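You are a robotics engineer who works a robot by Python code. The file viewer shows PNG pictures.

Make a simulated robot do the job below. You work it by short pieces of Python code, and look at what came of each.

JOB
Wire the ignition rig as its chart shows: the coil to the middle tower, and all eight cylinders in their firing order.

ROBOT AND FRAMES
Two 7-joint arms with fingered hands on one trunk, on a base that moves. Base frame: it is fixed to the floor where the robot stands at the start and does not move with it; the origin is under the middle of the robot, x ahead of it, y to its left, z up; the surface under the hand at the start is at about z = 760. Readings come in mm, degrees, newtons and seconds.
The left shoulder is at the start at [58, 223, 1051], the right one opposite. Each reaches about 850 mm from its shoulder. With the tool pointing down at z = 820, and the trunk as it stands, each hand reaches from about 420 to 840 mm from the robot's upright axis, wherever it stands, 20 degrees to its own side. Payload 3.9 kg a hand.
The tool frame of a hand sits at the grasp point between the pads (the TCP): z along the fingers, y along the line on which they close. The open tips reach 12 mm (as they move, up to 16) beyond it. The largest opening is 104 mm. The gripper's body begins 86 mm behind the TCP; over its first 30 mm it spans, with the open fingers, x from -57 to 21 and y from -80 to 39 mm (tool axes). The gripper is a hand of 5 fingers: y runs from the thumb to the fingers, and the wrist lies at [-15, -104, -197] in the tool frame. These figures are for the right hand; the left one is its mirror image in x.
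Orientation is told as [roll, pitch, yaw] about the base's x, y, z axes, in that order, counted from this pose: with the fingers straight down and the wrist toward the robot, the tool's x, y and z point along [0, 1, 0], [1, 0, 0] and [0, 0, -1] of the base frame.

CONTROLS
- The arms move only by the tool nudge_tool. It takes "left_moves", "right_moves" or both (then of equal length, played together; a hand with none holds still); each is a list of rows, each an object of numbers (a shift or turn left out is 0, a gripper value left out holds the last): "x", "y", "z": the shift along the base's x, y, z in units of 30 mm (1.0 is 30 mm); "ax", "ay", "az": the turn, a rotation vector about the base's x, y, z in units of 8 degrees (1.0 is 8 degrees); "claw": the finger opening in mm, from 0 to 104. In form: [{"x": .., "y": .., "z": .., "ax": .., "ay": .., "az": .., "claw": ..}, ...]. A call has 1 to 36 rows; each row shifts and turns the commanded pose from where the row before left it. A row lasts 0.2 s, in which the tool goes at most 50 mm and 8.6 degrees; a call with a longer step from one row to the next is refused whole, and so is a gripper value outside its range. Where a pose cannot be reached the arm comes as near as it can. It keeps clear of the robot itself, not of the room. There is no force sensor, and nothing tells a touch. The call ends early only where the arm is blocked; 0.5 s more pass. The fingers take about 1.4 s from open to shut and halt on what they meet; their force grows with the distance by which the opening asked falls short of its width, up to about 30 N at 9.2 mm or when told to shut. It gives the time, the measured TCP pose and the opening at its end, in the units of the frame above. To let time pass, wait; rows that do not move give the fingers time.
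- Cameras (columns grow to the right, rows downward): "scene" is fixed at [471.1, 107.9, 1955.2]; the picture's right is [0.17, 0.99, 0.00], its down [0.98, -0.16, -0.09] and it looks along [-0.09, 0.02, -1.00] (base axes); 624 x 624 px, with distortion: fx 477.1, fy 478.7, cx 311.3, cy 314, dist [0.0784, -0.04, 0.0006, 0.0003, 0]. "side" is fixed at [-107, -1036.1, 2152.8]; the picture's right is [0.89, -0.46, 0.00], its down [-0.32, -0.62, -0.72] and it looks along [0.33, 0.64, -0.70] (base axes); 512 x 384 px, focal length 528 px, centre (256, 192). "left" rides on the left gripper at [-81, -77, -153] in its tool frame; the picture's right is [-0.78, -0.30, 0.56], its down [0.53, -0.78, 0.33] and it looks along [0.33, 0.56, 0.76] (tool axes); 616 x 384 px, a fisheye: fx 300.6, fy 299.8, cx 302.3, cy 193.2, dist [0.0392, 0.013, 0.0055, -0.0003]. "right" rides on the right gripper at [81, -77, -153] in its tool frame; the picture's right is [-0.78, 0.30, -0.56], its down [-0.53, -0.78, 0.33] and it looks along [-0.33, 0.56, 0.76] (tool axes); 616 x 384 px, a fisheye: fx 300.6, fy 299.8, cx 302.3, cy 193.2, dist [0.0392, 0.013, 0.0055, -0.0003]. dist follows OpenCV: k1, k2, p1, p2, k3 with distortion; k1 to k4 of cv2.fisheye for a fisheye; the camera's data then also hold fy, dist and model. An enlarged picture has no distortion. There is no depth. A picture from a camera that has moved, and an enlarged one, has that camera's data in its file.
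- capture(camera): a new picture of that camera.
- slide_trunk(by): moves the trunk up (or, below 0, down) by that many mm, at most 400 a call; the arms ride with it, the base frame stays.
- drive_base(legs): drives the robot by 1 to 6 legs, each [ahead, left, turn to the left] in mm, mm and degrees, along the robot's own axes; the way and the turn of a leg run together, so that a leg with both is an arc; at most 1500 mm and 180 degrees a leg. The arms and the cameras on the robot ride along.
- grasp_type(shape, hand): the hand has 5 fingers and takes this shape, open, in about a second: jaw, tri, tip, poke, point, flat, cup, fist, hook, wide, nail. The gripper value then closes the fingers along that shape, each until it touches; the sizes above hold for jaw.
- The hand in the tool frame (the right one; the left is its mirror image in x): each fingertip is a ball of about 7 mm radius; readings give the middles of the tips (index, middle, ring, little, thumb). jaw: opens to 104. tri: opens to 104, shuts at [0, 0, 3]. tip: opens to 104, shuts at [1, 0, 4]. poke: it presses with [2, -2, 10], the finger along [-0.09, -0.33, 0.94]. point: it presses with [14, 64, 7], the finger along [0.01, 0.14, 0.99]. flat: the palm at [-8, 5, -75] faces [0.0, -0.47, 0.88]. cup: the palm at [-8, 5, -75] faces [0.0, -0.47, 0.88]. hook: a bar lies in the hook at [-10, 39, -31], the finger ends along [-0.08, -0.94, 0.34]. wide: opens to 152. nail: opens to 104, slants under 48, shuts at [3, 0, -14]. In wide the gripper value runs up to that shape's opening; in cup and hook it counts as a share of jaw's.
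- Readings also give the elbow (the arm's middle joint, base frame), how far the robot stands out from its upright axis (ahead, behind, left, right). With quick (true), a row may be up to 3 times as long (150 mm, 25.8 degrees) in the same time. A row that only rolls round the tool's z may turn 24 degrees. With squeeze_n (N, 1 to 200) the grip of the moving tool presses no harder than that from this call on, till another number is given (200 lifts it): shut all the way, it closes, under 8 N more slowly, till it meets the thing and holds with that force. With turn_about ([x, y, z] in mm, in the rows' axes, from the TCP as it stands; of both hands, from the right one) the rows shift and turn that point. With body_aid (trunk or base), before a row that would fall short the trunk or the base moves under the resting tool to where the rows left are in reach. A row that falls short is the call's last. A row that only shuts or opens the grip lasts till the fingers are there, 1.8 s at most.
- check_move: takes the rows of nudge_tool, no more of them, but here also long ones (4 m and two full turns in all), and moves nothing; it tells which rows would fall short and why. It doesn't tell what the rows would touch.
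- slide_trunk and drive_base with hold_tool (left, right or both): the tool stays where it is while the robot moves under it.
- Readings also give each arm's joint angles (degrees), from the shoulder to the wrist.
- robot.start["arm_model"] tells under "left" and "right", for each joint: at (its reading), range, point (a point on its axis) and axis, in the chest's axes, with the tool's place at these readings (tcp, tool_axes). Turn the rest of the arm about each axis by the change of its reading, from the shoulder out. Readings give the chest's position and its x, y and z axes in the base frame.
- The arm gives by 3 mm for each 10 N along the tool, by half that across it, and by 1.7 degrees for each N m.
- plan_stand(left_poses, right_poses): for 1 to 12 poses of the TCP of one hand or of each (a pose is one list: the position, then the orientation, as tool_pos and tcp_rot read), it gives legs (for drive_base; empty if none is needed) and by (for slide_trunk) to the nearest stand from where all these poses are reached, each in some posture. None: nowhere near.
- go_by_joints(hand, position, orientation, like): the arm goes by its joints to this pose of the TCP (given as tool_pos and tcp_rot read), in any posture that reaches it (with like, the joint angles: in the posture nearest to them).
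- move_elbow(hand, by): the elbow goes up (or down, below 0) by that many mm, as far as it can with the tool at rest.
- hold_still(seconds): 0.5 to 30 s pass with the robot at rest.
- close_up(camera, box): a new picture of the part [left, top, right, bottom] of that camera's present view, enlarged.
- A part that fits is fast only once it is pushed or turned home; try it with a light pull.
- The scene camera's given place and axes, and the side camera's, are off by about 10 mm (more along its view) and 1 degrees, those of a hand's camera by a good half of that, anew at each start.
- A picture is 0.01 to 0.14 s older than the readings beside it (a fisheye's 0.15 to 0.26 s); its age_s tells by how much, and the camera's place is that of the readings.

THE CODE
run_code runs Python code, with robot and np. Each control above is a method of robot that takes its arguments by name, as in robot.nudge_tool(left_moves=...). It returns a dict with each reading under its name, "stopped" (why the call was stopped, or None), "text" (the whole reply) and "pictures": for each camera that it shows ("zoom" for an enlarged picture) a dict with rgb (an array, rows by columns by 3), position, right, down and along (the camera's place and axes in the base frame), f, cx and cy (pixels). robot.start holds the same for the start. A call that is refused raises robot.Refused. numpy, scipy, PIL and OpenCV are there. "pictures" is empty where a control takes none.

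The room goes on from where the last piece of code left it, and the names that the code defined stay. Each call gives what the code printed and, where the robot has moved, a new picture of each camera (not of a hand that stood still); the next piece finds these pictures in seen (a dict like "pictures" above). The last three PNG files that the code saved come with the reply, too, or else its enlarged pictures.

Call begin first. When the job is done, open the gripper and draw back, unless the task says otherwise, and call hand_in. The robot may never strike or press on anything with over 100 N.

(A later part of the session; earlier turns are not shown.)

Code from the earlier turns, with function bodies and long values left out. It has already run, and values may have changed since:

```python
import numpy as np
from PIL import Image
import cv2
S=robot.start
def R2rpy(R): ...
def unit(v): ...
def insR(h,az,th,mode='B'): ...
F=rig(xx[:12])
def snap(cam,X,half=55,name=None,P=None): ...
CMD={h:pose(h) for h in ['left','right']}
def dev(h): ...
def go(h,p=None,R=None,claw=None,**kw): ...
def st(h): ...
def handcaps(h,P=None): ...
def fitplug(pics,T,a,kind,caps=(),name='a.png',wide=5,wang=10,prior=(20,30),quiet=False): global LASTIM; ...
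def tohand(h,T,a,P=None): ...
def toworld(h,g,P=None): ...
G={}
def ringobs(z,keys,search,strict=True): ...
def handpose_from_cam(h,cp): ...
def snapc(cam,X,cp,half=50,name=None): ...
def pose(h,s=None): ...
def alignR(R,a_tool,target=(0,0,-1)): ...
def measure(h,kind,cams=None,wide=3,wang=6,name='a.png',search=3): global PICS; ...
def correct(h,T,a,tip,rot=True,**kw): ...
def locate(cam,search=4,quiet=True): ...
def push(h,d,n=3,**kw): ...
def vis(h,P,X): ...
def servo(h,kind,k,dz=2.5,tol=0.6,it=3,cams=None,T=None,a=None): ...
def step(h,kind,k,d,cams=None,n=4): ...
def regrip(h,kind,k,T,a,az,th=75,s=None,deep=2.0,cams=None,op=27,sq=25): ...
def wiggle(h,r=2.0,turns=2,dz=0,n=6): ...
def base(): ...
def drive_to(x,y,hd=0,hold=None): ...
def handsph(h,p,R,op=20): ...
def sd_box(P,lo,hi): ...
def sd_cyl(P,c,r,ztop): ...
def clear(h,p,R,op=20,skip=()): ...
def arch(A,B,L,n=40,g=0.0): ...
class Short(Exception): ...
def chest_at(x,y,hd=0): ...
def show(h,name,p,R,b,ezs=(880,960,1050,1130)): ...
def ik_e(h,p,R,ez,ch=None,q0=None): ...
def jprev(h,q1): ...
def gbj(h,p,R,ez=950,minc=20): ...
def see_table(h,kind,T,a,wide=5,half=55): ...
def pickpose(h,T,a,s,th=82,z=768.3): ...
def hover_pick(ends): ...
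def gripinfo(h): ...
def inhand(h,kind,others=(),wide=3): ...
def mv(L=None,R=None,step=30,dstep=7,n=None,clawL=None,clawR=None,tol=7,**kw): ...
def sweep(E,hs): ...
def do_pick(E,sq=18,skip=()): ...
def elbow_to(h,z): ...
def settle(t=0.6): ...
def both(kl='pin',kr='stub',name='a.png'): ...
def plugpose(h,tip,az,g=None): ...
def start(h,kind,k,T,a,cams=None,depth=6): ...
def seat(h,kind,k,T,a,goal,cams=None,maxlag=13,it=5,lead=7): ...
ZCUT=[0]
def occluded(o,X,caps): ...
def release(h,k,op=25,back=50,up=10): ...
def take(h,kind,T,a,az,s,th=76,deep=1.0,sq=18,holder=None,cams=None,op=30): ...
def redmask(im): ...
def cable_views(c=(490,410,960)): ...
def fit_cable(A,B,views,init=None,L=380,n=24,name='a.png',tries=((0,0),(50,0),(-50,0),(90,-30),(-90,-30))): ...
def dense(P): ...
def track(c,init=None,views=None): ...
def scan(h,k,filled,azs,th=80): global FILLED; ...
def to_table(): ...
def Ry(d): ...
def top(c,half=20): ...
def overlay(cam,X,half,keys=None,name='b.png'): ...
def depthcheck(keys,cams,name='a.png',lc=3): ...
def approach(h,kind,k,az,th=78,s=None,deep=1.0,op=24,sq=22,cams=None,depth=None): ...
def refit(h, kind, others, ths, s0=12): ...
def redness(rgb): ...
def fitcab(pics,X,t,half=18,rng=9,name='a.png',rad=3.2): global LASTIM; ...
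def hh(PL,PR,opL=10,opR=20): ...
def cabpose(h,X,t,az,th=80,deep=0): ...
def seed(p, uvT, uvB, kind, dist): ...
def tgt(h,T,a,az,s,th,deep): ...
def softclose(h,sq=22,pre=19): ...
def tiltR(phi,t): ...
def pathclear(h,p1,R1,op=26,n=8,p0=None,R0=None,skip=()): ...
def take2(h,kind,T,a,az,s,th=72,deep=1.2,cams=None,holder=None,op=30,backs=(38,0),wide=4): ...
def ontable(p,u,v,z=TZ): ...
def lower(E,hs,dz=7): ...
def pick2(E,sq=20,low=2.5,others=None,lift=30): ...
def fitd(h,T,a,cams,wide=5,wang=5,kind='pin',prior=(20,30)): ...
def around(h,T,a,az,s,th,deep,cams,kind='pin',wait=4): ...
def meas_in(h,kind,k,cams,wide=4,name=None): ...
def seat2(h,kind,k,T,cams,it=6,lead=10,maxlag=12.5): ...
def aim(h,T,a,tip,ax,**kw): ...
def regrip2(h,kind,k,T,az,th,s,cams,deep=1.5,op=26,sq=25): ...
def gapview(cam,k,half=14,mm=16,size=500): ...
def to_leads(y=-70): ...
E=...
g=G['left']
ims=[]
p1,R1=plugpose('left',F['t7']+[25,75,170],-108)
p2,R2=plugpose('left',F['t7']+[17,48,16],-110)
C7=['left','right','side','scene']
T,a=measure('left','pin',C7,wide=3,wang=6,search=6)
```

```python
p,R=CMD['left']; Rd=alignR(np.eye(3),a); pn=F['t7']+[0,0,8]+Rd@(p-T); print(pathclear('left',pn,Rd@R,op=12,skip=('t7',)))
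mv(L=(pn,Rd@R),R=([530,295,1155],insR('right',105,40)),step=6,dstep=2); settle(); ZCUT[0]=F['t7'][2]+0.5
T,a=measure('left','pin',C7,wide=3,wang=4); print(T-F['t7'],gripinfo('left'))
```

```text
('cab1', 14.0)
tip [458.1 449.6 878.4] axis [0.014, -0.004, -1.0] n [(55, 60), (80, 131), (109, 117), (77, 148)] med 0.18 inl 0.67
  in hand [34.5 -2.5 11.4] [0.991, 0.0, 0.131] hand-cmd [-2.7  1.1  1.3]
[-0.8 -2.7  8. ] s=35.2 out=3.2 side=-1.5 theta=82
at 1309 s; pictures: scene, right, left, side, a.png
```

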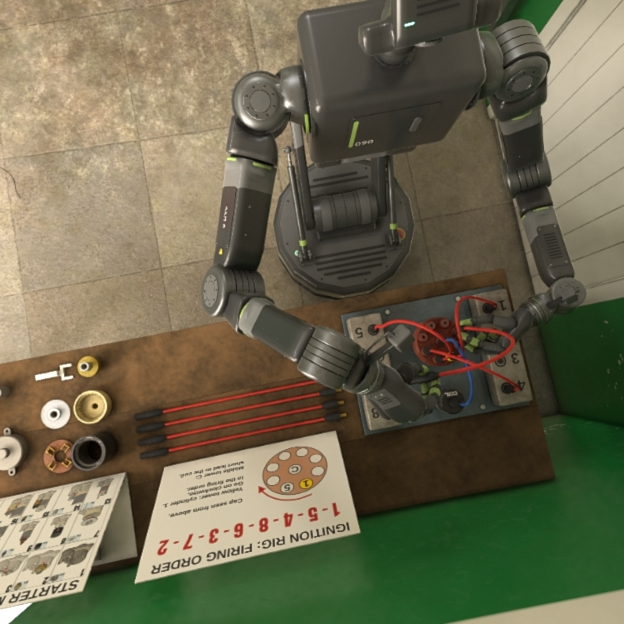

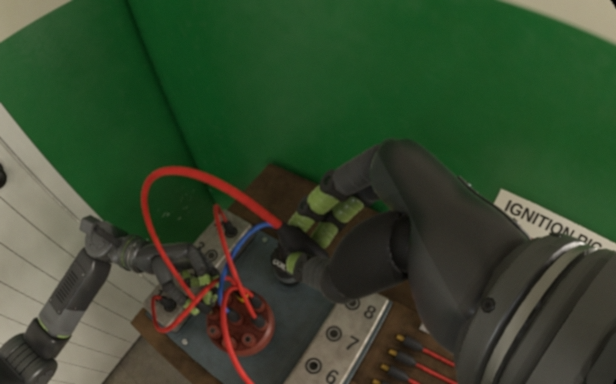

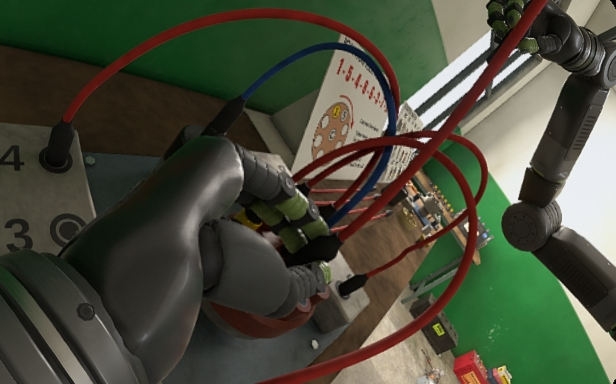

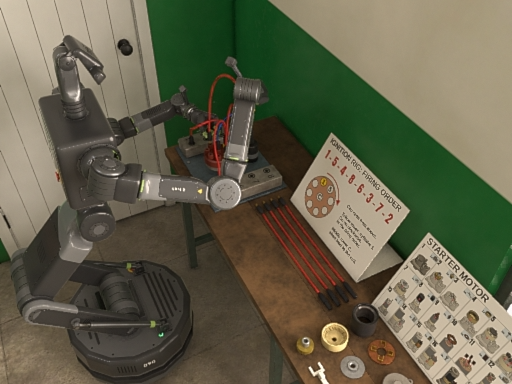

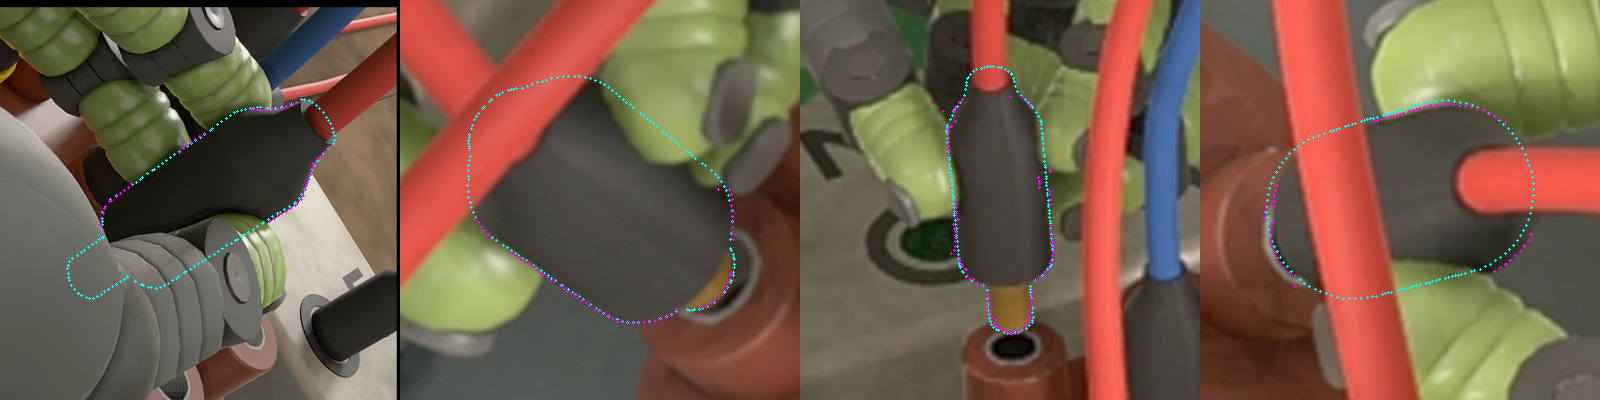

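```python
T,a=start('left','pin','t7',T,a,cams=C7); print(gripinfo('left'))
push('left',[0,0,-3],n=3); wiggle('left',1.5,1,dz=3); settle(0.5)
T,a=measure('left','pin',C7,wide=4,wang=4); print('>>>',T-F['t7'],'lag',dev('left')[0],gripinfo('left'),S['left_opening'])
```

```text
==> err [-0.83, -2.66, 8.02] tilt 0.8
tip [459.1 452.  874.3] axis [0.001, -0.016, -1.0] n [(57, 72), (69, 127), (100, 110), (63, 149)] med 0.15 inl 0.73
  in hand [34.  -3.1 10.9] [0.989, -0.007, 0.146] hand-cmd [-2.2  0.1  1.6]
==> err [0.12, -0.32, 3.91] tilt 0.9
tip [459.  452.4 864.9] axis [-0.001, -0.019, -1.0] n [(54, 69), (74, 104), (74, 85), (68, 135)] med 0.18 inl 0.71
  in hand [34.2 -3.7 11.4] [0.989, -0.011, 0.148] hand-cmd [-1.6  0.7  2.3]
>>> err [ 0.   0.1 -5.5] lag [-3.6  0.6  2.4] open 6.6
s=35.0 out=2.6 side=-2.3 theta=82
tip [459.2 452.3 860.8] axis [-0.005, -0.015, -1.0] n [(75, 78), (80, 108), (81, 90), (72, 147)] med 0.11 inl 0.72
  in hand [33.6 -3.5 11.3] [0.99, -0.016, 0.142] hand-cmd [-1.5  0.8  3.6]
>>> [ 0.2  0.1 -9.6] lag [-2.   1.3  2.9] s=34.4 out=2.9 side=-1.9 theta=82 6.7
at 1316 s; pictures: scene, left, side, a.png
```

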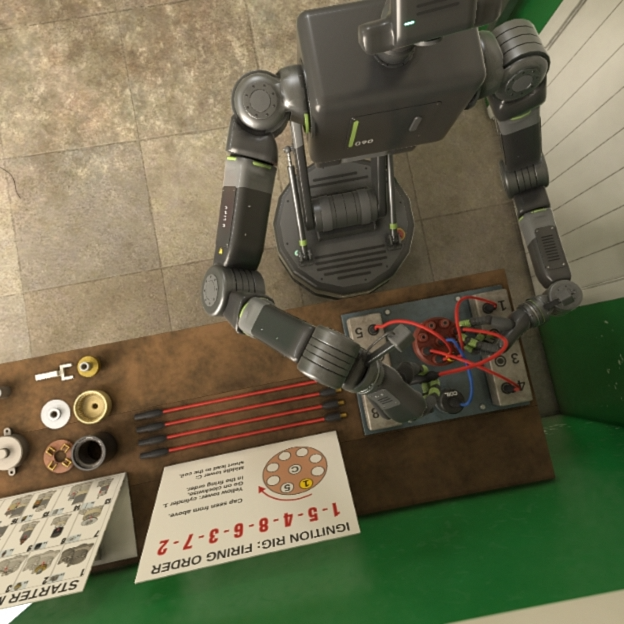

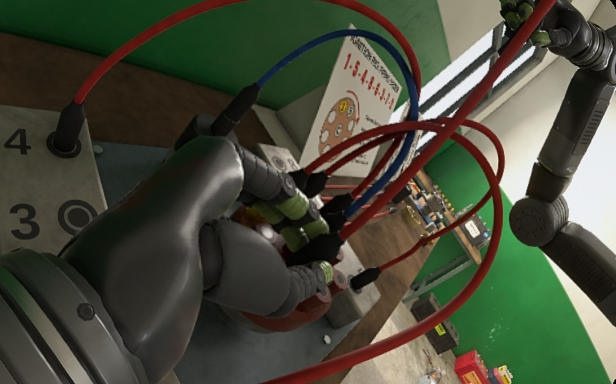

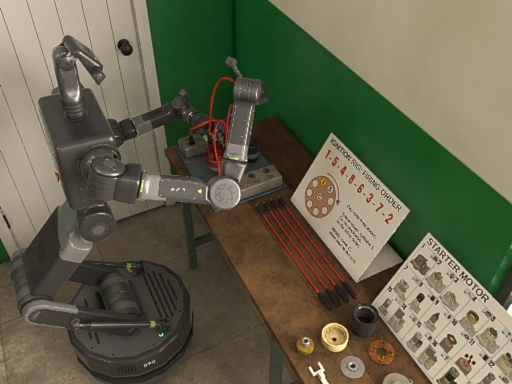

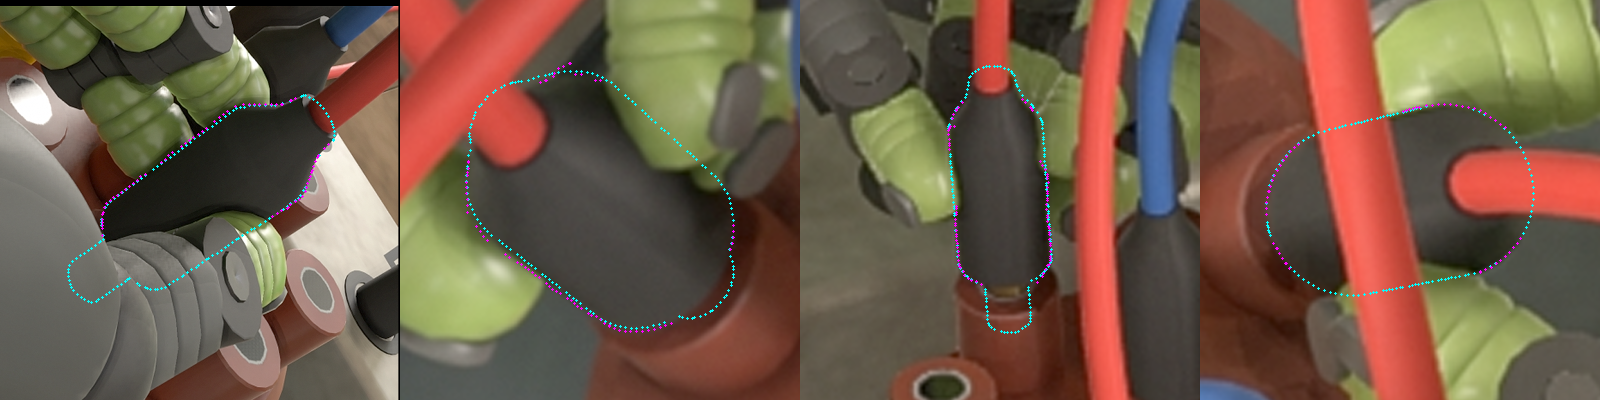

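```python
T,a=regrip2('left','pin','t7',T,-110,78,35.5,C7,deep=1.5,op=24,sq=26)
T,a=seat2('left','pin','t7',T,C7,it=5,lead=9,maxlag=11)
```

```text
left opening 23.5 [-8.5, 18.7, 3.1] [0.6, -19.7, 2.7]
before close s=36.3 out=-1.4 side=-0.6 theta=78
left opening 9.8 [-10.2, 11.6, 3.4] [-1.0, -12.7, 3.3]
>>> depth 9.5 xy [0.3 0.1] score 0.47 hand z 27.0 lag [-1.8  1.1 -0.5] open 9.7 s=35.6 out=-3.3 side=0.8 theta=75
>>> depth 11.1 xy [0.2 0.3] score 0.49 hand z 23.6 lag [-1.  -0.9 11.2] open 10.6 s=33.9 out=-3.4 side=0.3 theta=77
>>> depth 11.7 xy [-0.   0.2] score 0.55 hand z 21.1 lag [-1.5 -1.4 11.3] open 10.7 s=32.0 out=-4.1 side=0.6 theta=78
>>> depth 12.7 xy [-0.   0.3] score 0.54 hand z 18.4 lag [-2.9 -1.7 11.8] open 10.8 s=30.4 out=-4.6 side=0.5 theta=78
>>> depth 13.6 xy [-0.1  0.5] score 0.54 hand z 16.3 lag [-2.3 -1.2 13.5] open 10.7 s=29.2 out=-4.6 side=0.7 theta=79
>>> depth 15.2 xy [-0.  -0.3] score 0.62 hand z 13.0 lag [-1.4 -2.7 10.8] open 10.3 s=27.5 out=-5.6 side=0.7 theta=77
>>> depth 15.3 xy [-0.2  0.5] score 0.52 hand z 14.9 lag [-3.2 -2.1  2.9] open 10.2 s=29.3 out=-6.1 side=1.0 theta=77
NOT CONFIRMED
at 1344 s; pictures: scene, left, side, b.png
```

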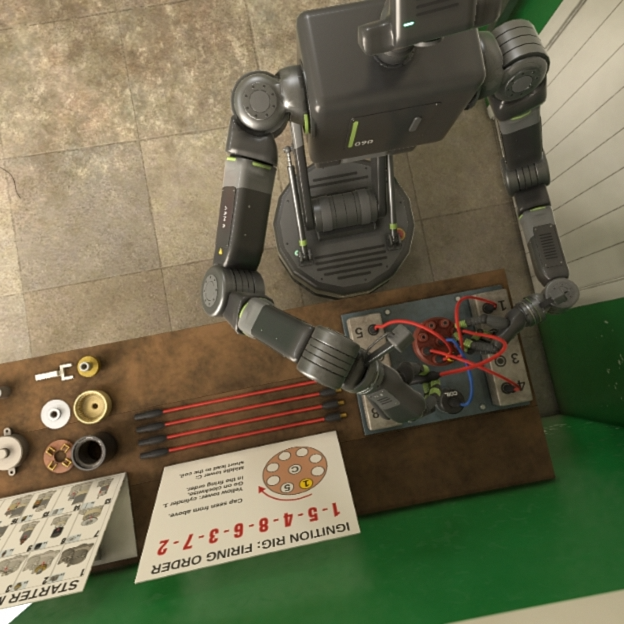

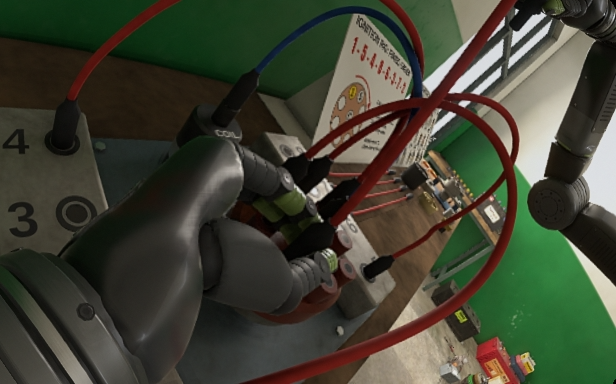

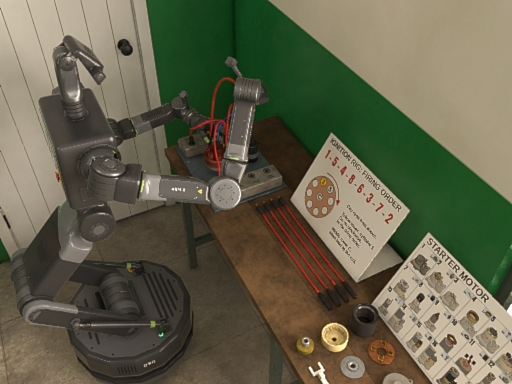

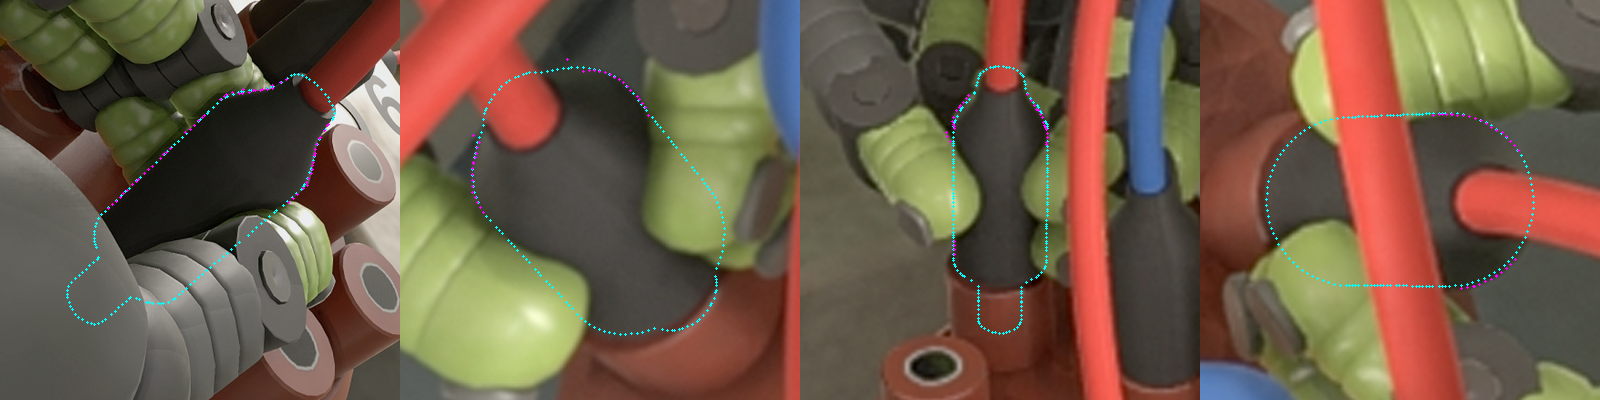

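```python
T,a=regrip2('left','pin','t7',T,-110,78,35.5,C7,deep=0.0,op=24,sq=28)
T,a=seat2('left','pin','t7',T,C7,it=4,lead=9.5,maxlag=11)
```

```text
left opening 25.7 [-8.5, 19.3, 3.3] [-0.2, -20.4, 2.3]
before close s=34.2 out=0.6 side=0.6 theta=78
left opening 11.8 [-9.9, 12.4, 4.0] [-0.6, -13.0, 3.0]
>>> depth 15.0 xy [0.4 0.2] score 0.52 hand z 19.2 lag [-2.9  1.1  1. ] open 10.8 s=33.4 out=-1.2 side=0.8 theta=76
>>> depth 15.5 xy [-0.2  0.9] score 0.52 hand z 16.1 lag [-1.7 -0.6  6.8] open 10.2 s=30.9 out=-1.4 side=0.2 theta=77
>>> depth 15.2 xy [0.1 0.8] score 0.54 hand z 16.9 lag [-1.7 -0.5 11.7] open 11.7 s=31.4 out=-1.5 side=1.0 theta=77
>>> depth 15.4 xy [0.  0.8] score 0.51 hand z 16.2 lag [-2.5 -0.4 10.3] open 11.2 s=30.8 out=-1.3 side=1.1 theta=77
>>> depth 15.3 xy [0.1 1.1] score 0.51 hand z 18.1 lag [-2.7  0.1  4. ] open 11.3 s=32.7 out=-1.4 side=1.3 theta=77
HOME
at 1367 s; pictures: scene, left, side, b.png
```

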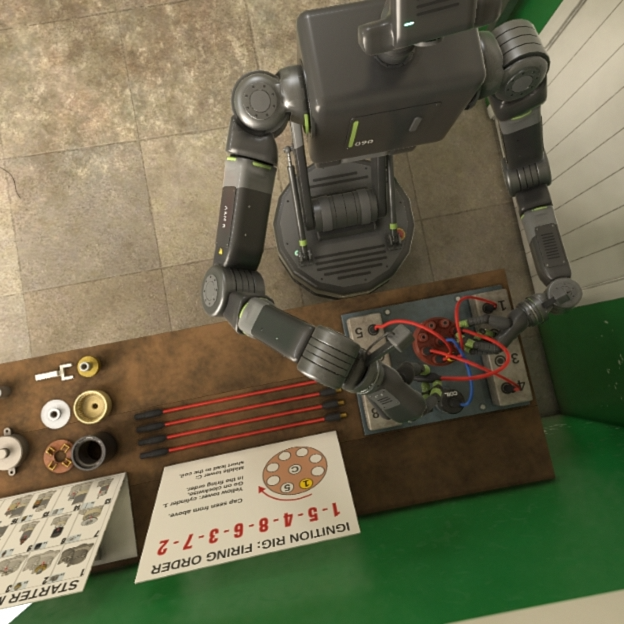

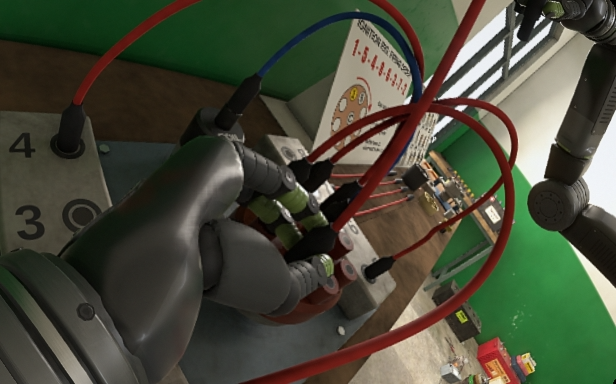

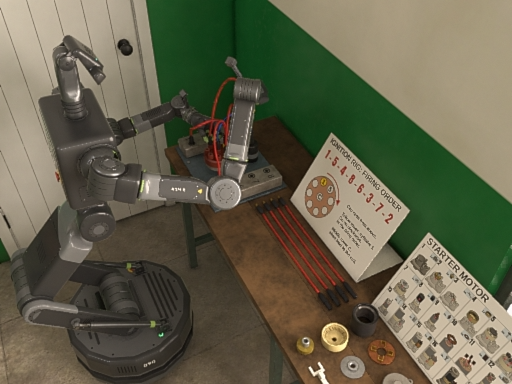

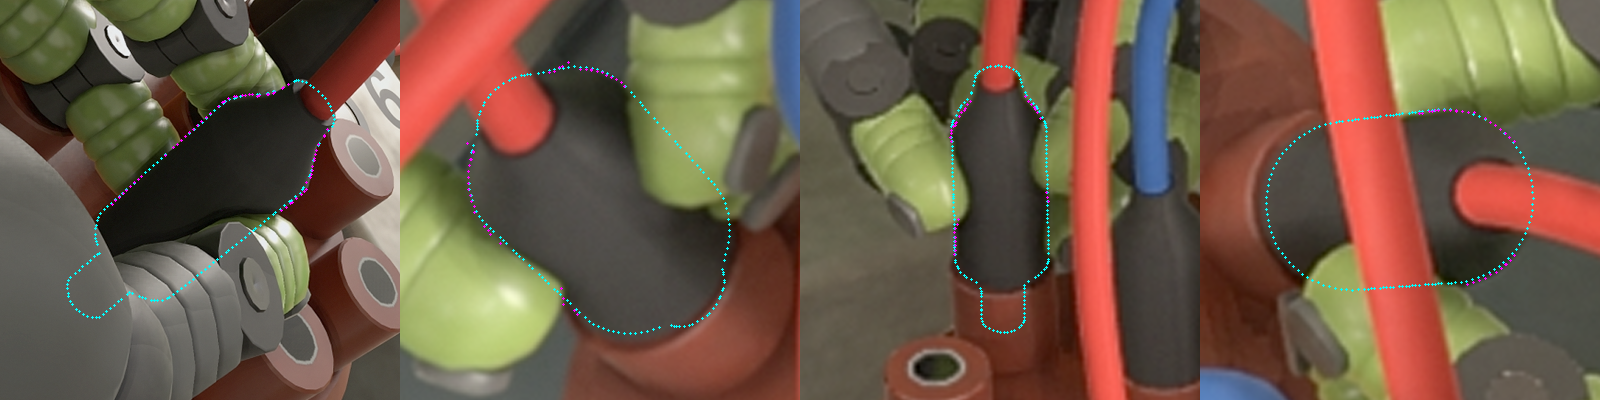

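```python
release('left','t7',op=24,back=70,up=12); ZCUT[0]=0
P=(np.array([480,655,855.]),insR('left',-82,100)); print([vis('left',P,F[k]) for k in ('t7','t1','C')],pathclear('left',[490,640,895],insR('left',-95,85)))
go('left',[490,640,895],insR('left',-95,85),step=12,dstep=4); go('left',*P,step=12,dstep=4); settle()
Image.fromarray(np.hstack([gapview('left',k) for k in ('t7','t1','C')])).save('a.png')
```

```text
left opening 24.2 [-8.8, 18.4, 3.9] [-0.2, -20.6, 2.8]
[(array([401.6, 322.2]), 62, 367), (array([388.8, 286.6]), 53, 403), (array([402.1, 315.5]), 69, 408)] ('cab1', 35.0)
t7 elev 6 dist 369
t1 elev 5 dist 406
C elev 5 dist 410
at 1376 s; pictures: scene, left, side, a.png
```

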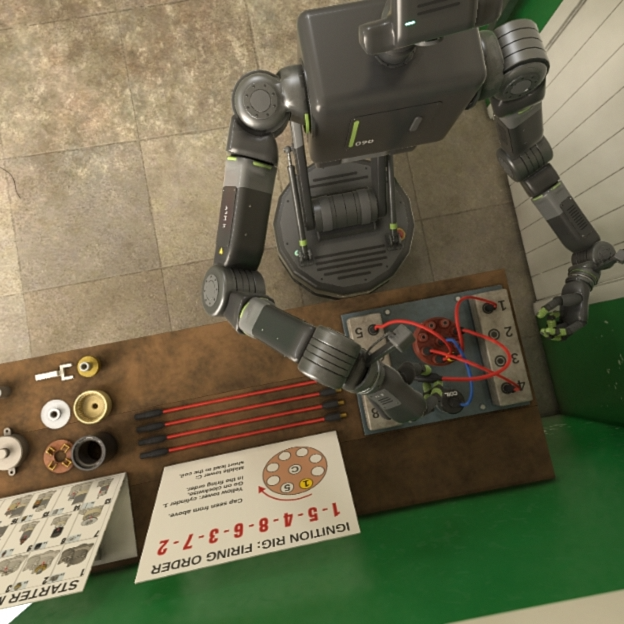

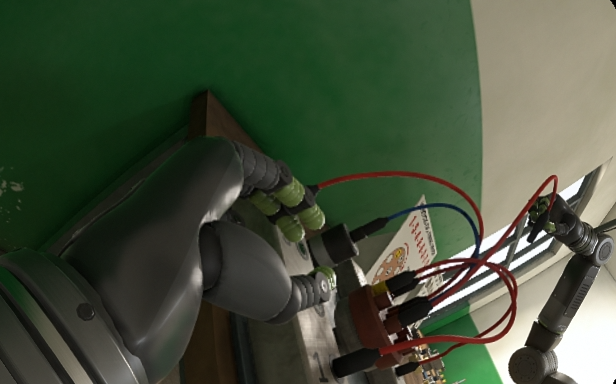

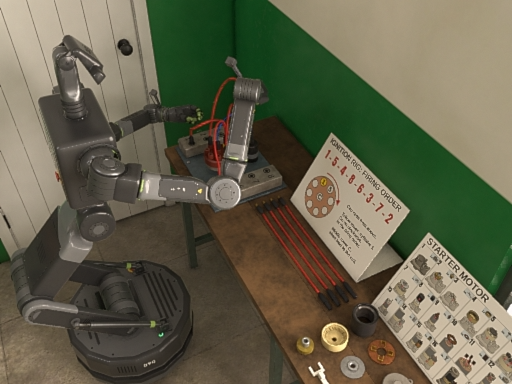

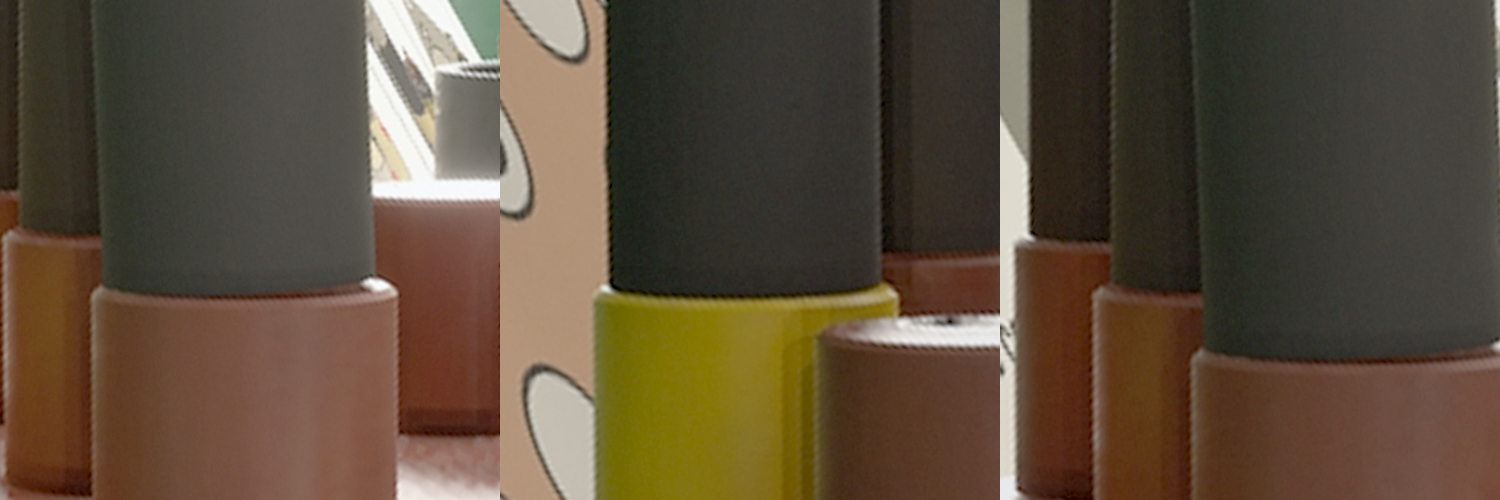

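```python
go('left',[480,660,950],insR('left',-88,75),step=20)
inhand('right','stub',[],wide=3)
go('right',[545,265,1070],insR('right',98,55),step=10,dstep=4); elbow_to('right',980)
go('right',[548,255,960],insR('right',92,68),step=10,dstep=4); elbow_to('right',910)
go('left',[480,600,1110],insR('left',-90,55),step=20); go('left',[570,440,1115],insR('left',-100,50),step=20)
settle(); inhand('right','stub',[],wide=3); Image.fromarray(LASTIM).save('a.png'); st('right'); print(vis('left',pose('left'),F['w7']))
```

```text
in hand right [-45.4 -11.7   9.8] [-0.964, -0.225, 0.14] s=47.0 out=-0.3 side=-0.1 theta=82
  in hand right [-44.8 -12.2  13.3] [-0.947, -0.232, 0.222] s=47.2 out=-0.8 side=-0.3 theta=77
right cmd [548. 255. 960.] [68.  0.  2.] dev [-0.9  2.1  0.2] [-0.3 -0.2 -0.3] open 8.7 tips [9.8, 12.3, 4.7] [1.3, -13.5, 2.7] q [33, 25, -19, 96, 73, -52, 40] elb [178, -29, 911]
(array([353.1, 312. ]), 39, 524)
at 1388 s; pictures: scene, right, left, side, a.png
```

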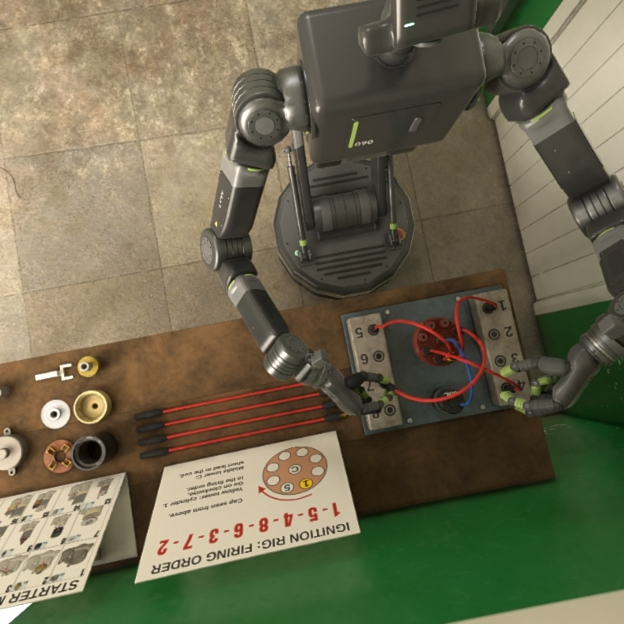

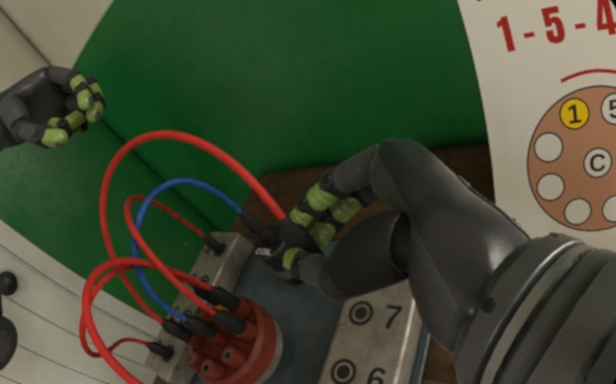

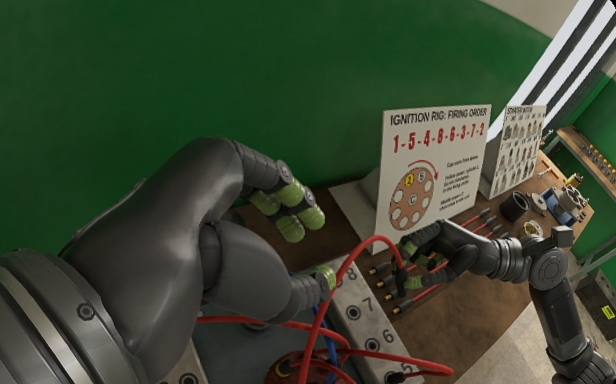

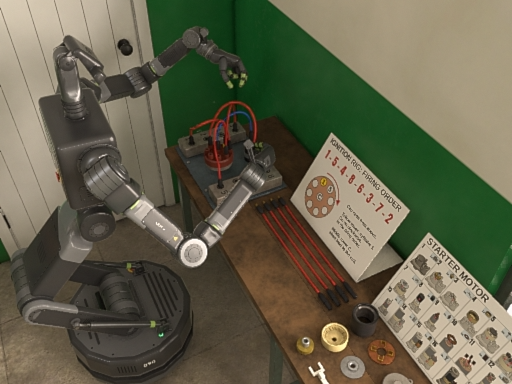

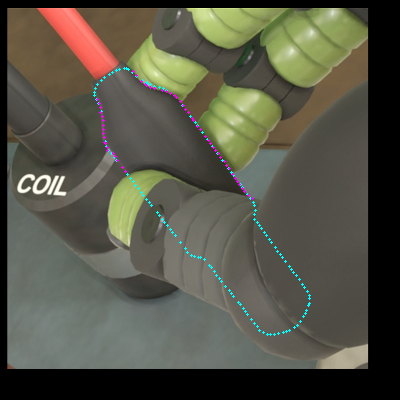

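```python
p,R=plugpose('right',F['w7']+[0,0,22],90); print(R2rpy(R),clear('right',p,R,op=12))
go('right',p,R,step=8,dstep=3); settle(); ZCUT[0]=F['w7'][2]+0.5
CR=['right','left','scene','side']
T,a=measure('right','stub',CR,wide=4,wang=7,search=5); print(T-F['w7'],gripinfo('right'))
```

```text
[ 76.8 -13.4   0. ] [('headR', 40.9), ('w5', 79.0), ('table', 82.0), ('cab5', 83.2)]
tip [538.7 267.8 840.4] axis [-0.18, -0.196, -0.964] n [(45, 46), (60, 123), (66, 80), (53, 65)] med 0.17 inl 0.71
  in hand [-44.9 -19.5   5.8] [-0.915, -0.404, 0.016] hand-cmd [-1.8  1.5  3.3]
[-8.9 -6.  25.1] s=48.6 out=1.4 side=1.1 theta=89
at 1391 s; pictures: scene, right, side, a.png
```

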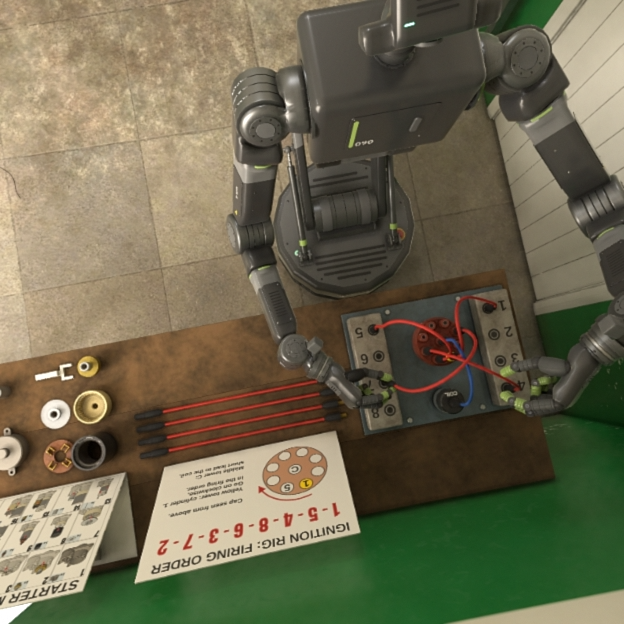

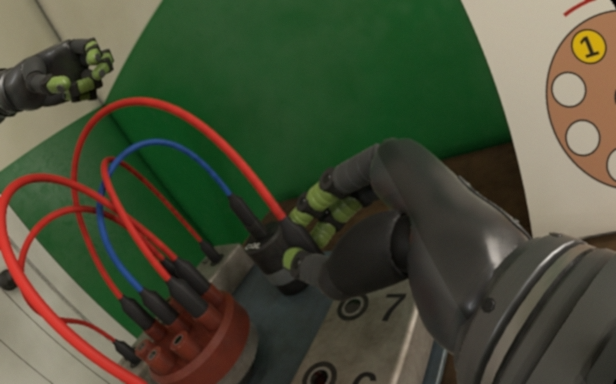

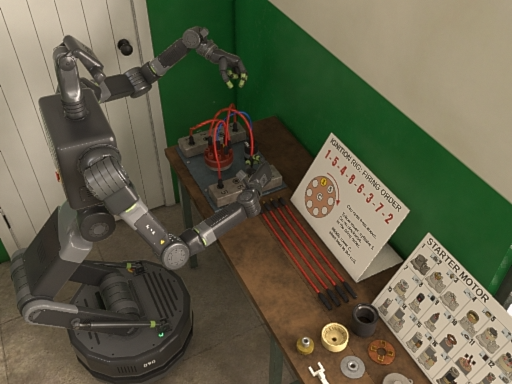

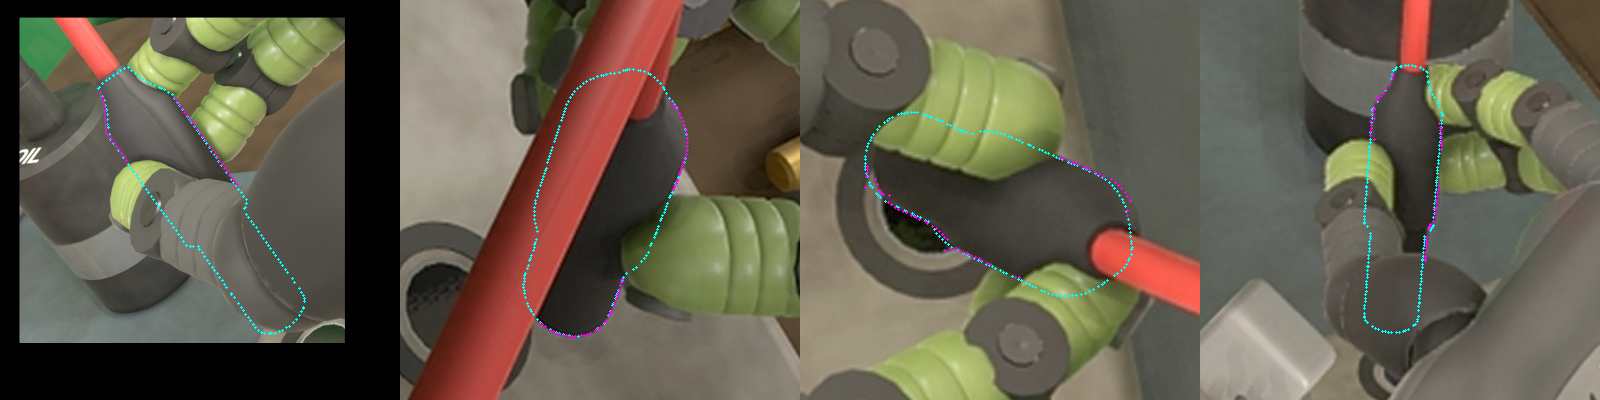

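```python
def mouth(h,k,T,a,cams,ax=None,tol=0.9):
    ims=[]
    for i in range(4):
        tip=F[k]+[0,0,4.5]
        if i==0: aim(h,T,a,F[k]+[0,0,8],a if ax is None else ax)
        else: push(h,(tip-T)*[0.8,0.8,1],n=2)
        settle(); T,a=measure(h,'stub',cams,wide=3,wang=5,name=None); ims.append(LASTIM); e=T-F[k]; print('==>',e,'tilt %.1f'%np.degrees(np.arccos(-a[2])),gripinfo(h))
        if i>0 and np.hypot(*e[:2])<tol and e[2]<6.5: break
    else:
        if np.hypot(*e[:2])>1.5: Image.fromarray(LASTIM).save('a.png'); raise Short('not aligned')
    push(h,[-e[0]*0.7+a[0]*1.5,-e[1]*0.7+a[1]*1.5,-e[2]-6],n=6); settle(0.5)
    T,a=measure(h,'stub',cams,wide=3,wang=5,name=None); ims.append(LASTIM); print('>>>',T-F[k],'lag',dev(h)[0],gripinfo(h))
    Image.fromarray(np.vstack(ims[-2:])).save('a.png'); return T,a
T,a=mouth('right','w7',T,a,CR,ax=unit([-0.11,-0.18,-0.97]))
```

```text
tip [550.5 275.4 824. ] axis [-0.076, -0.166, -0.983] n [(50, 50), (102, 109), (69, 81), (56, 71)] med 0.12 inl 0.71
  in hand [-43.5 -17.5   6.6] [-0.927, -0.375, 0.031] hand-cmd [-0.7  1.9  2.1]
==> [2.9 1.7 8.6] tilt 10.5 s=46.6 out=1.5 side=1.0 theta=88
tip [547.8 274.5 820.2] axis [-0.074, -0.163, -0.984] n [(48, 51), (98, 105), (70, 87), (58, 72)] med 0.12 inl 0.72
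  in hand [-43.3 -17.9   5.8] [-0.927, -0.373, 0.034] hand-cmd [-0.7  3.   2.1]
==> [0.2 0.7 4.8] tilt 10.3 s=46.5 out=0.6 side=0.5 theta=88
tip [547.1 272.6 810. ] axis [-0.086, -0.191, -0.978] n [(43, 45), (70, 83), (41, 48), (56, 62)] med 0.13 inl 0.7
  in hand [-44.2 -18.3   5.6] [-0.924, -0.383, 0.004] hand-cmd [-1.1  2.2  3.7]
>>> [-0.6 -1.2 -5.3] lag [-1.2  1.1  2.2] s=47.4 out=1.8 side=0.9 theta=90
at 1397 s; pictures: scene, right, side, a.png
```

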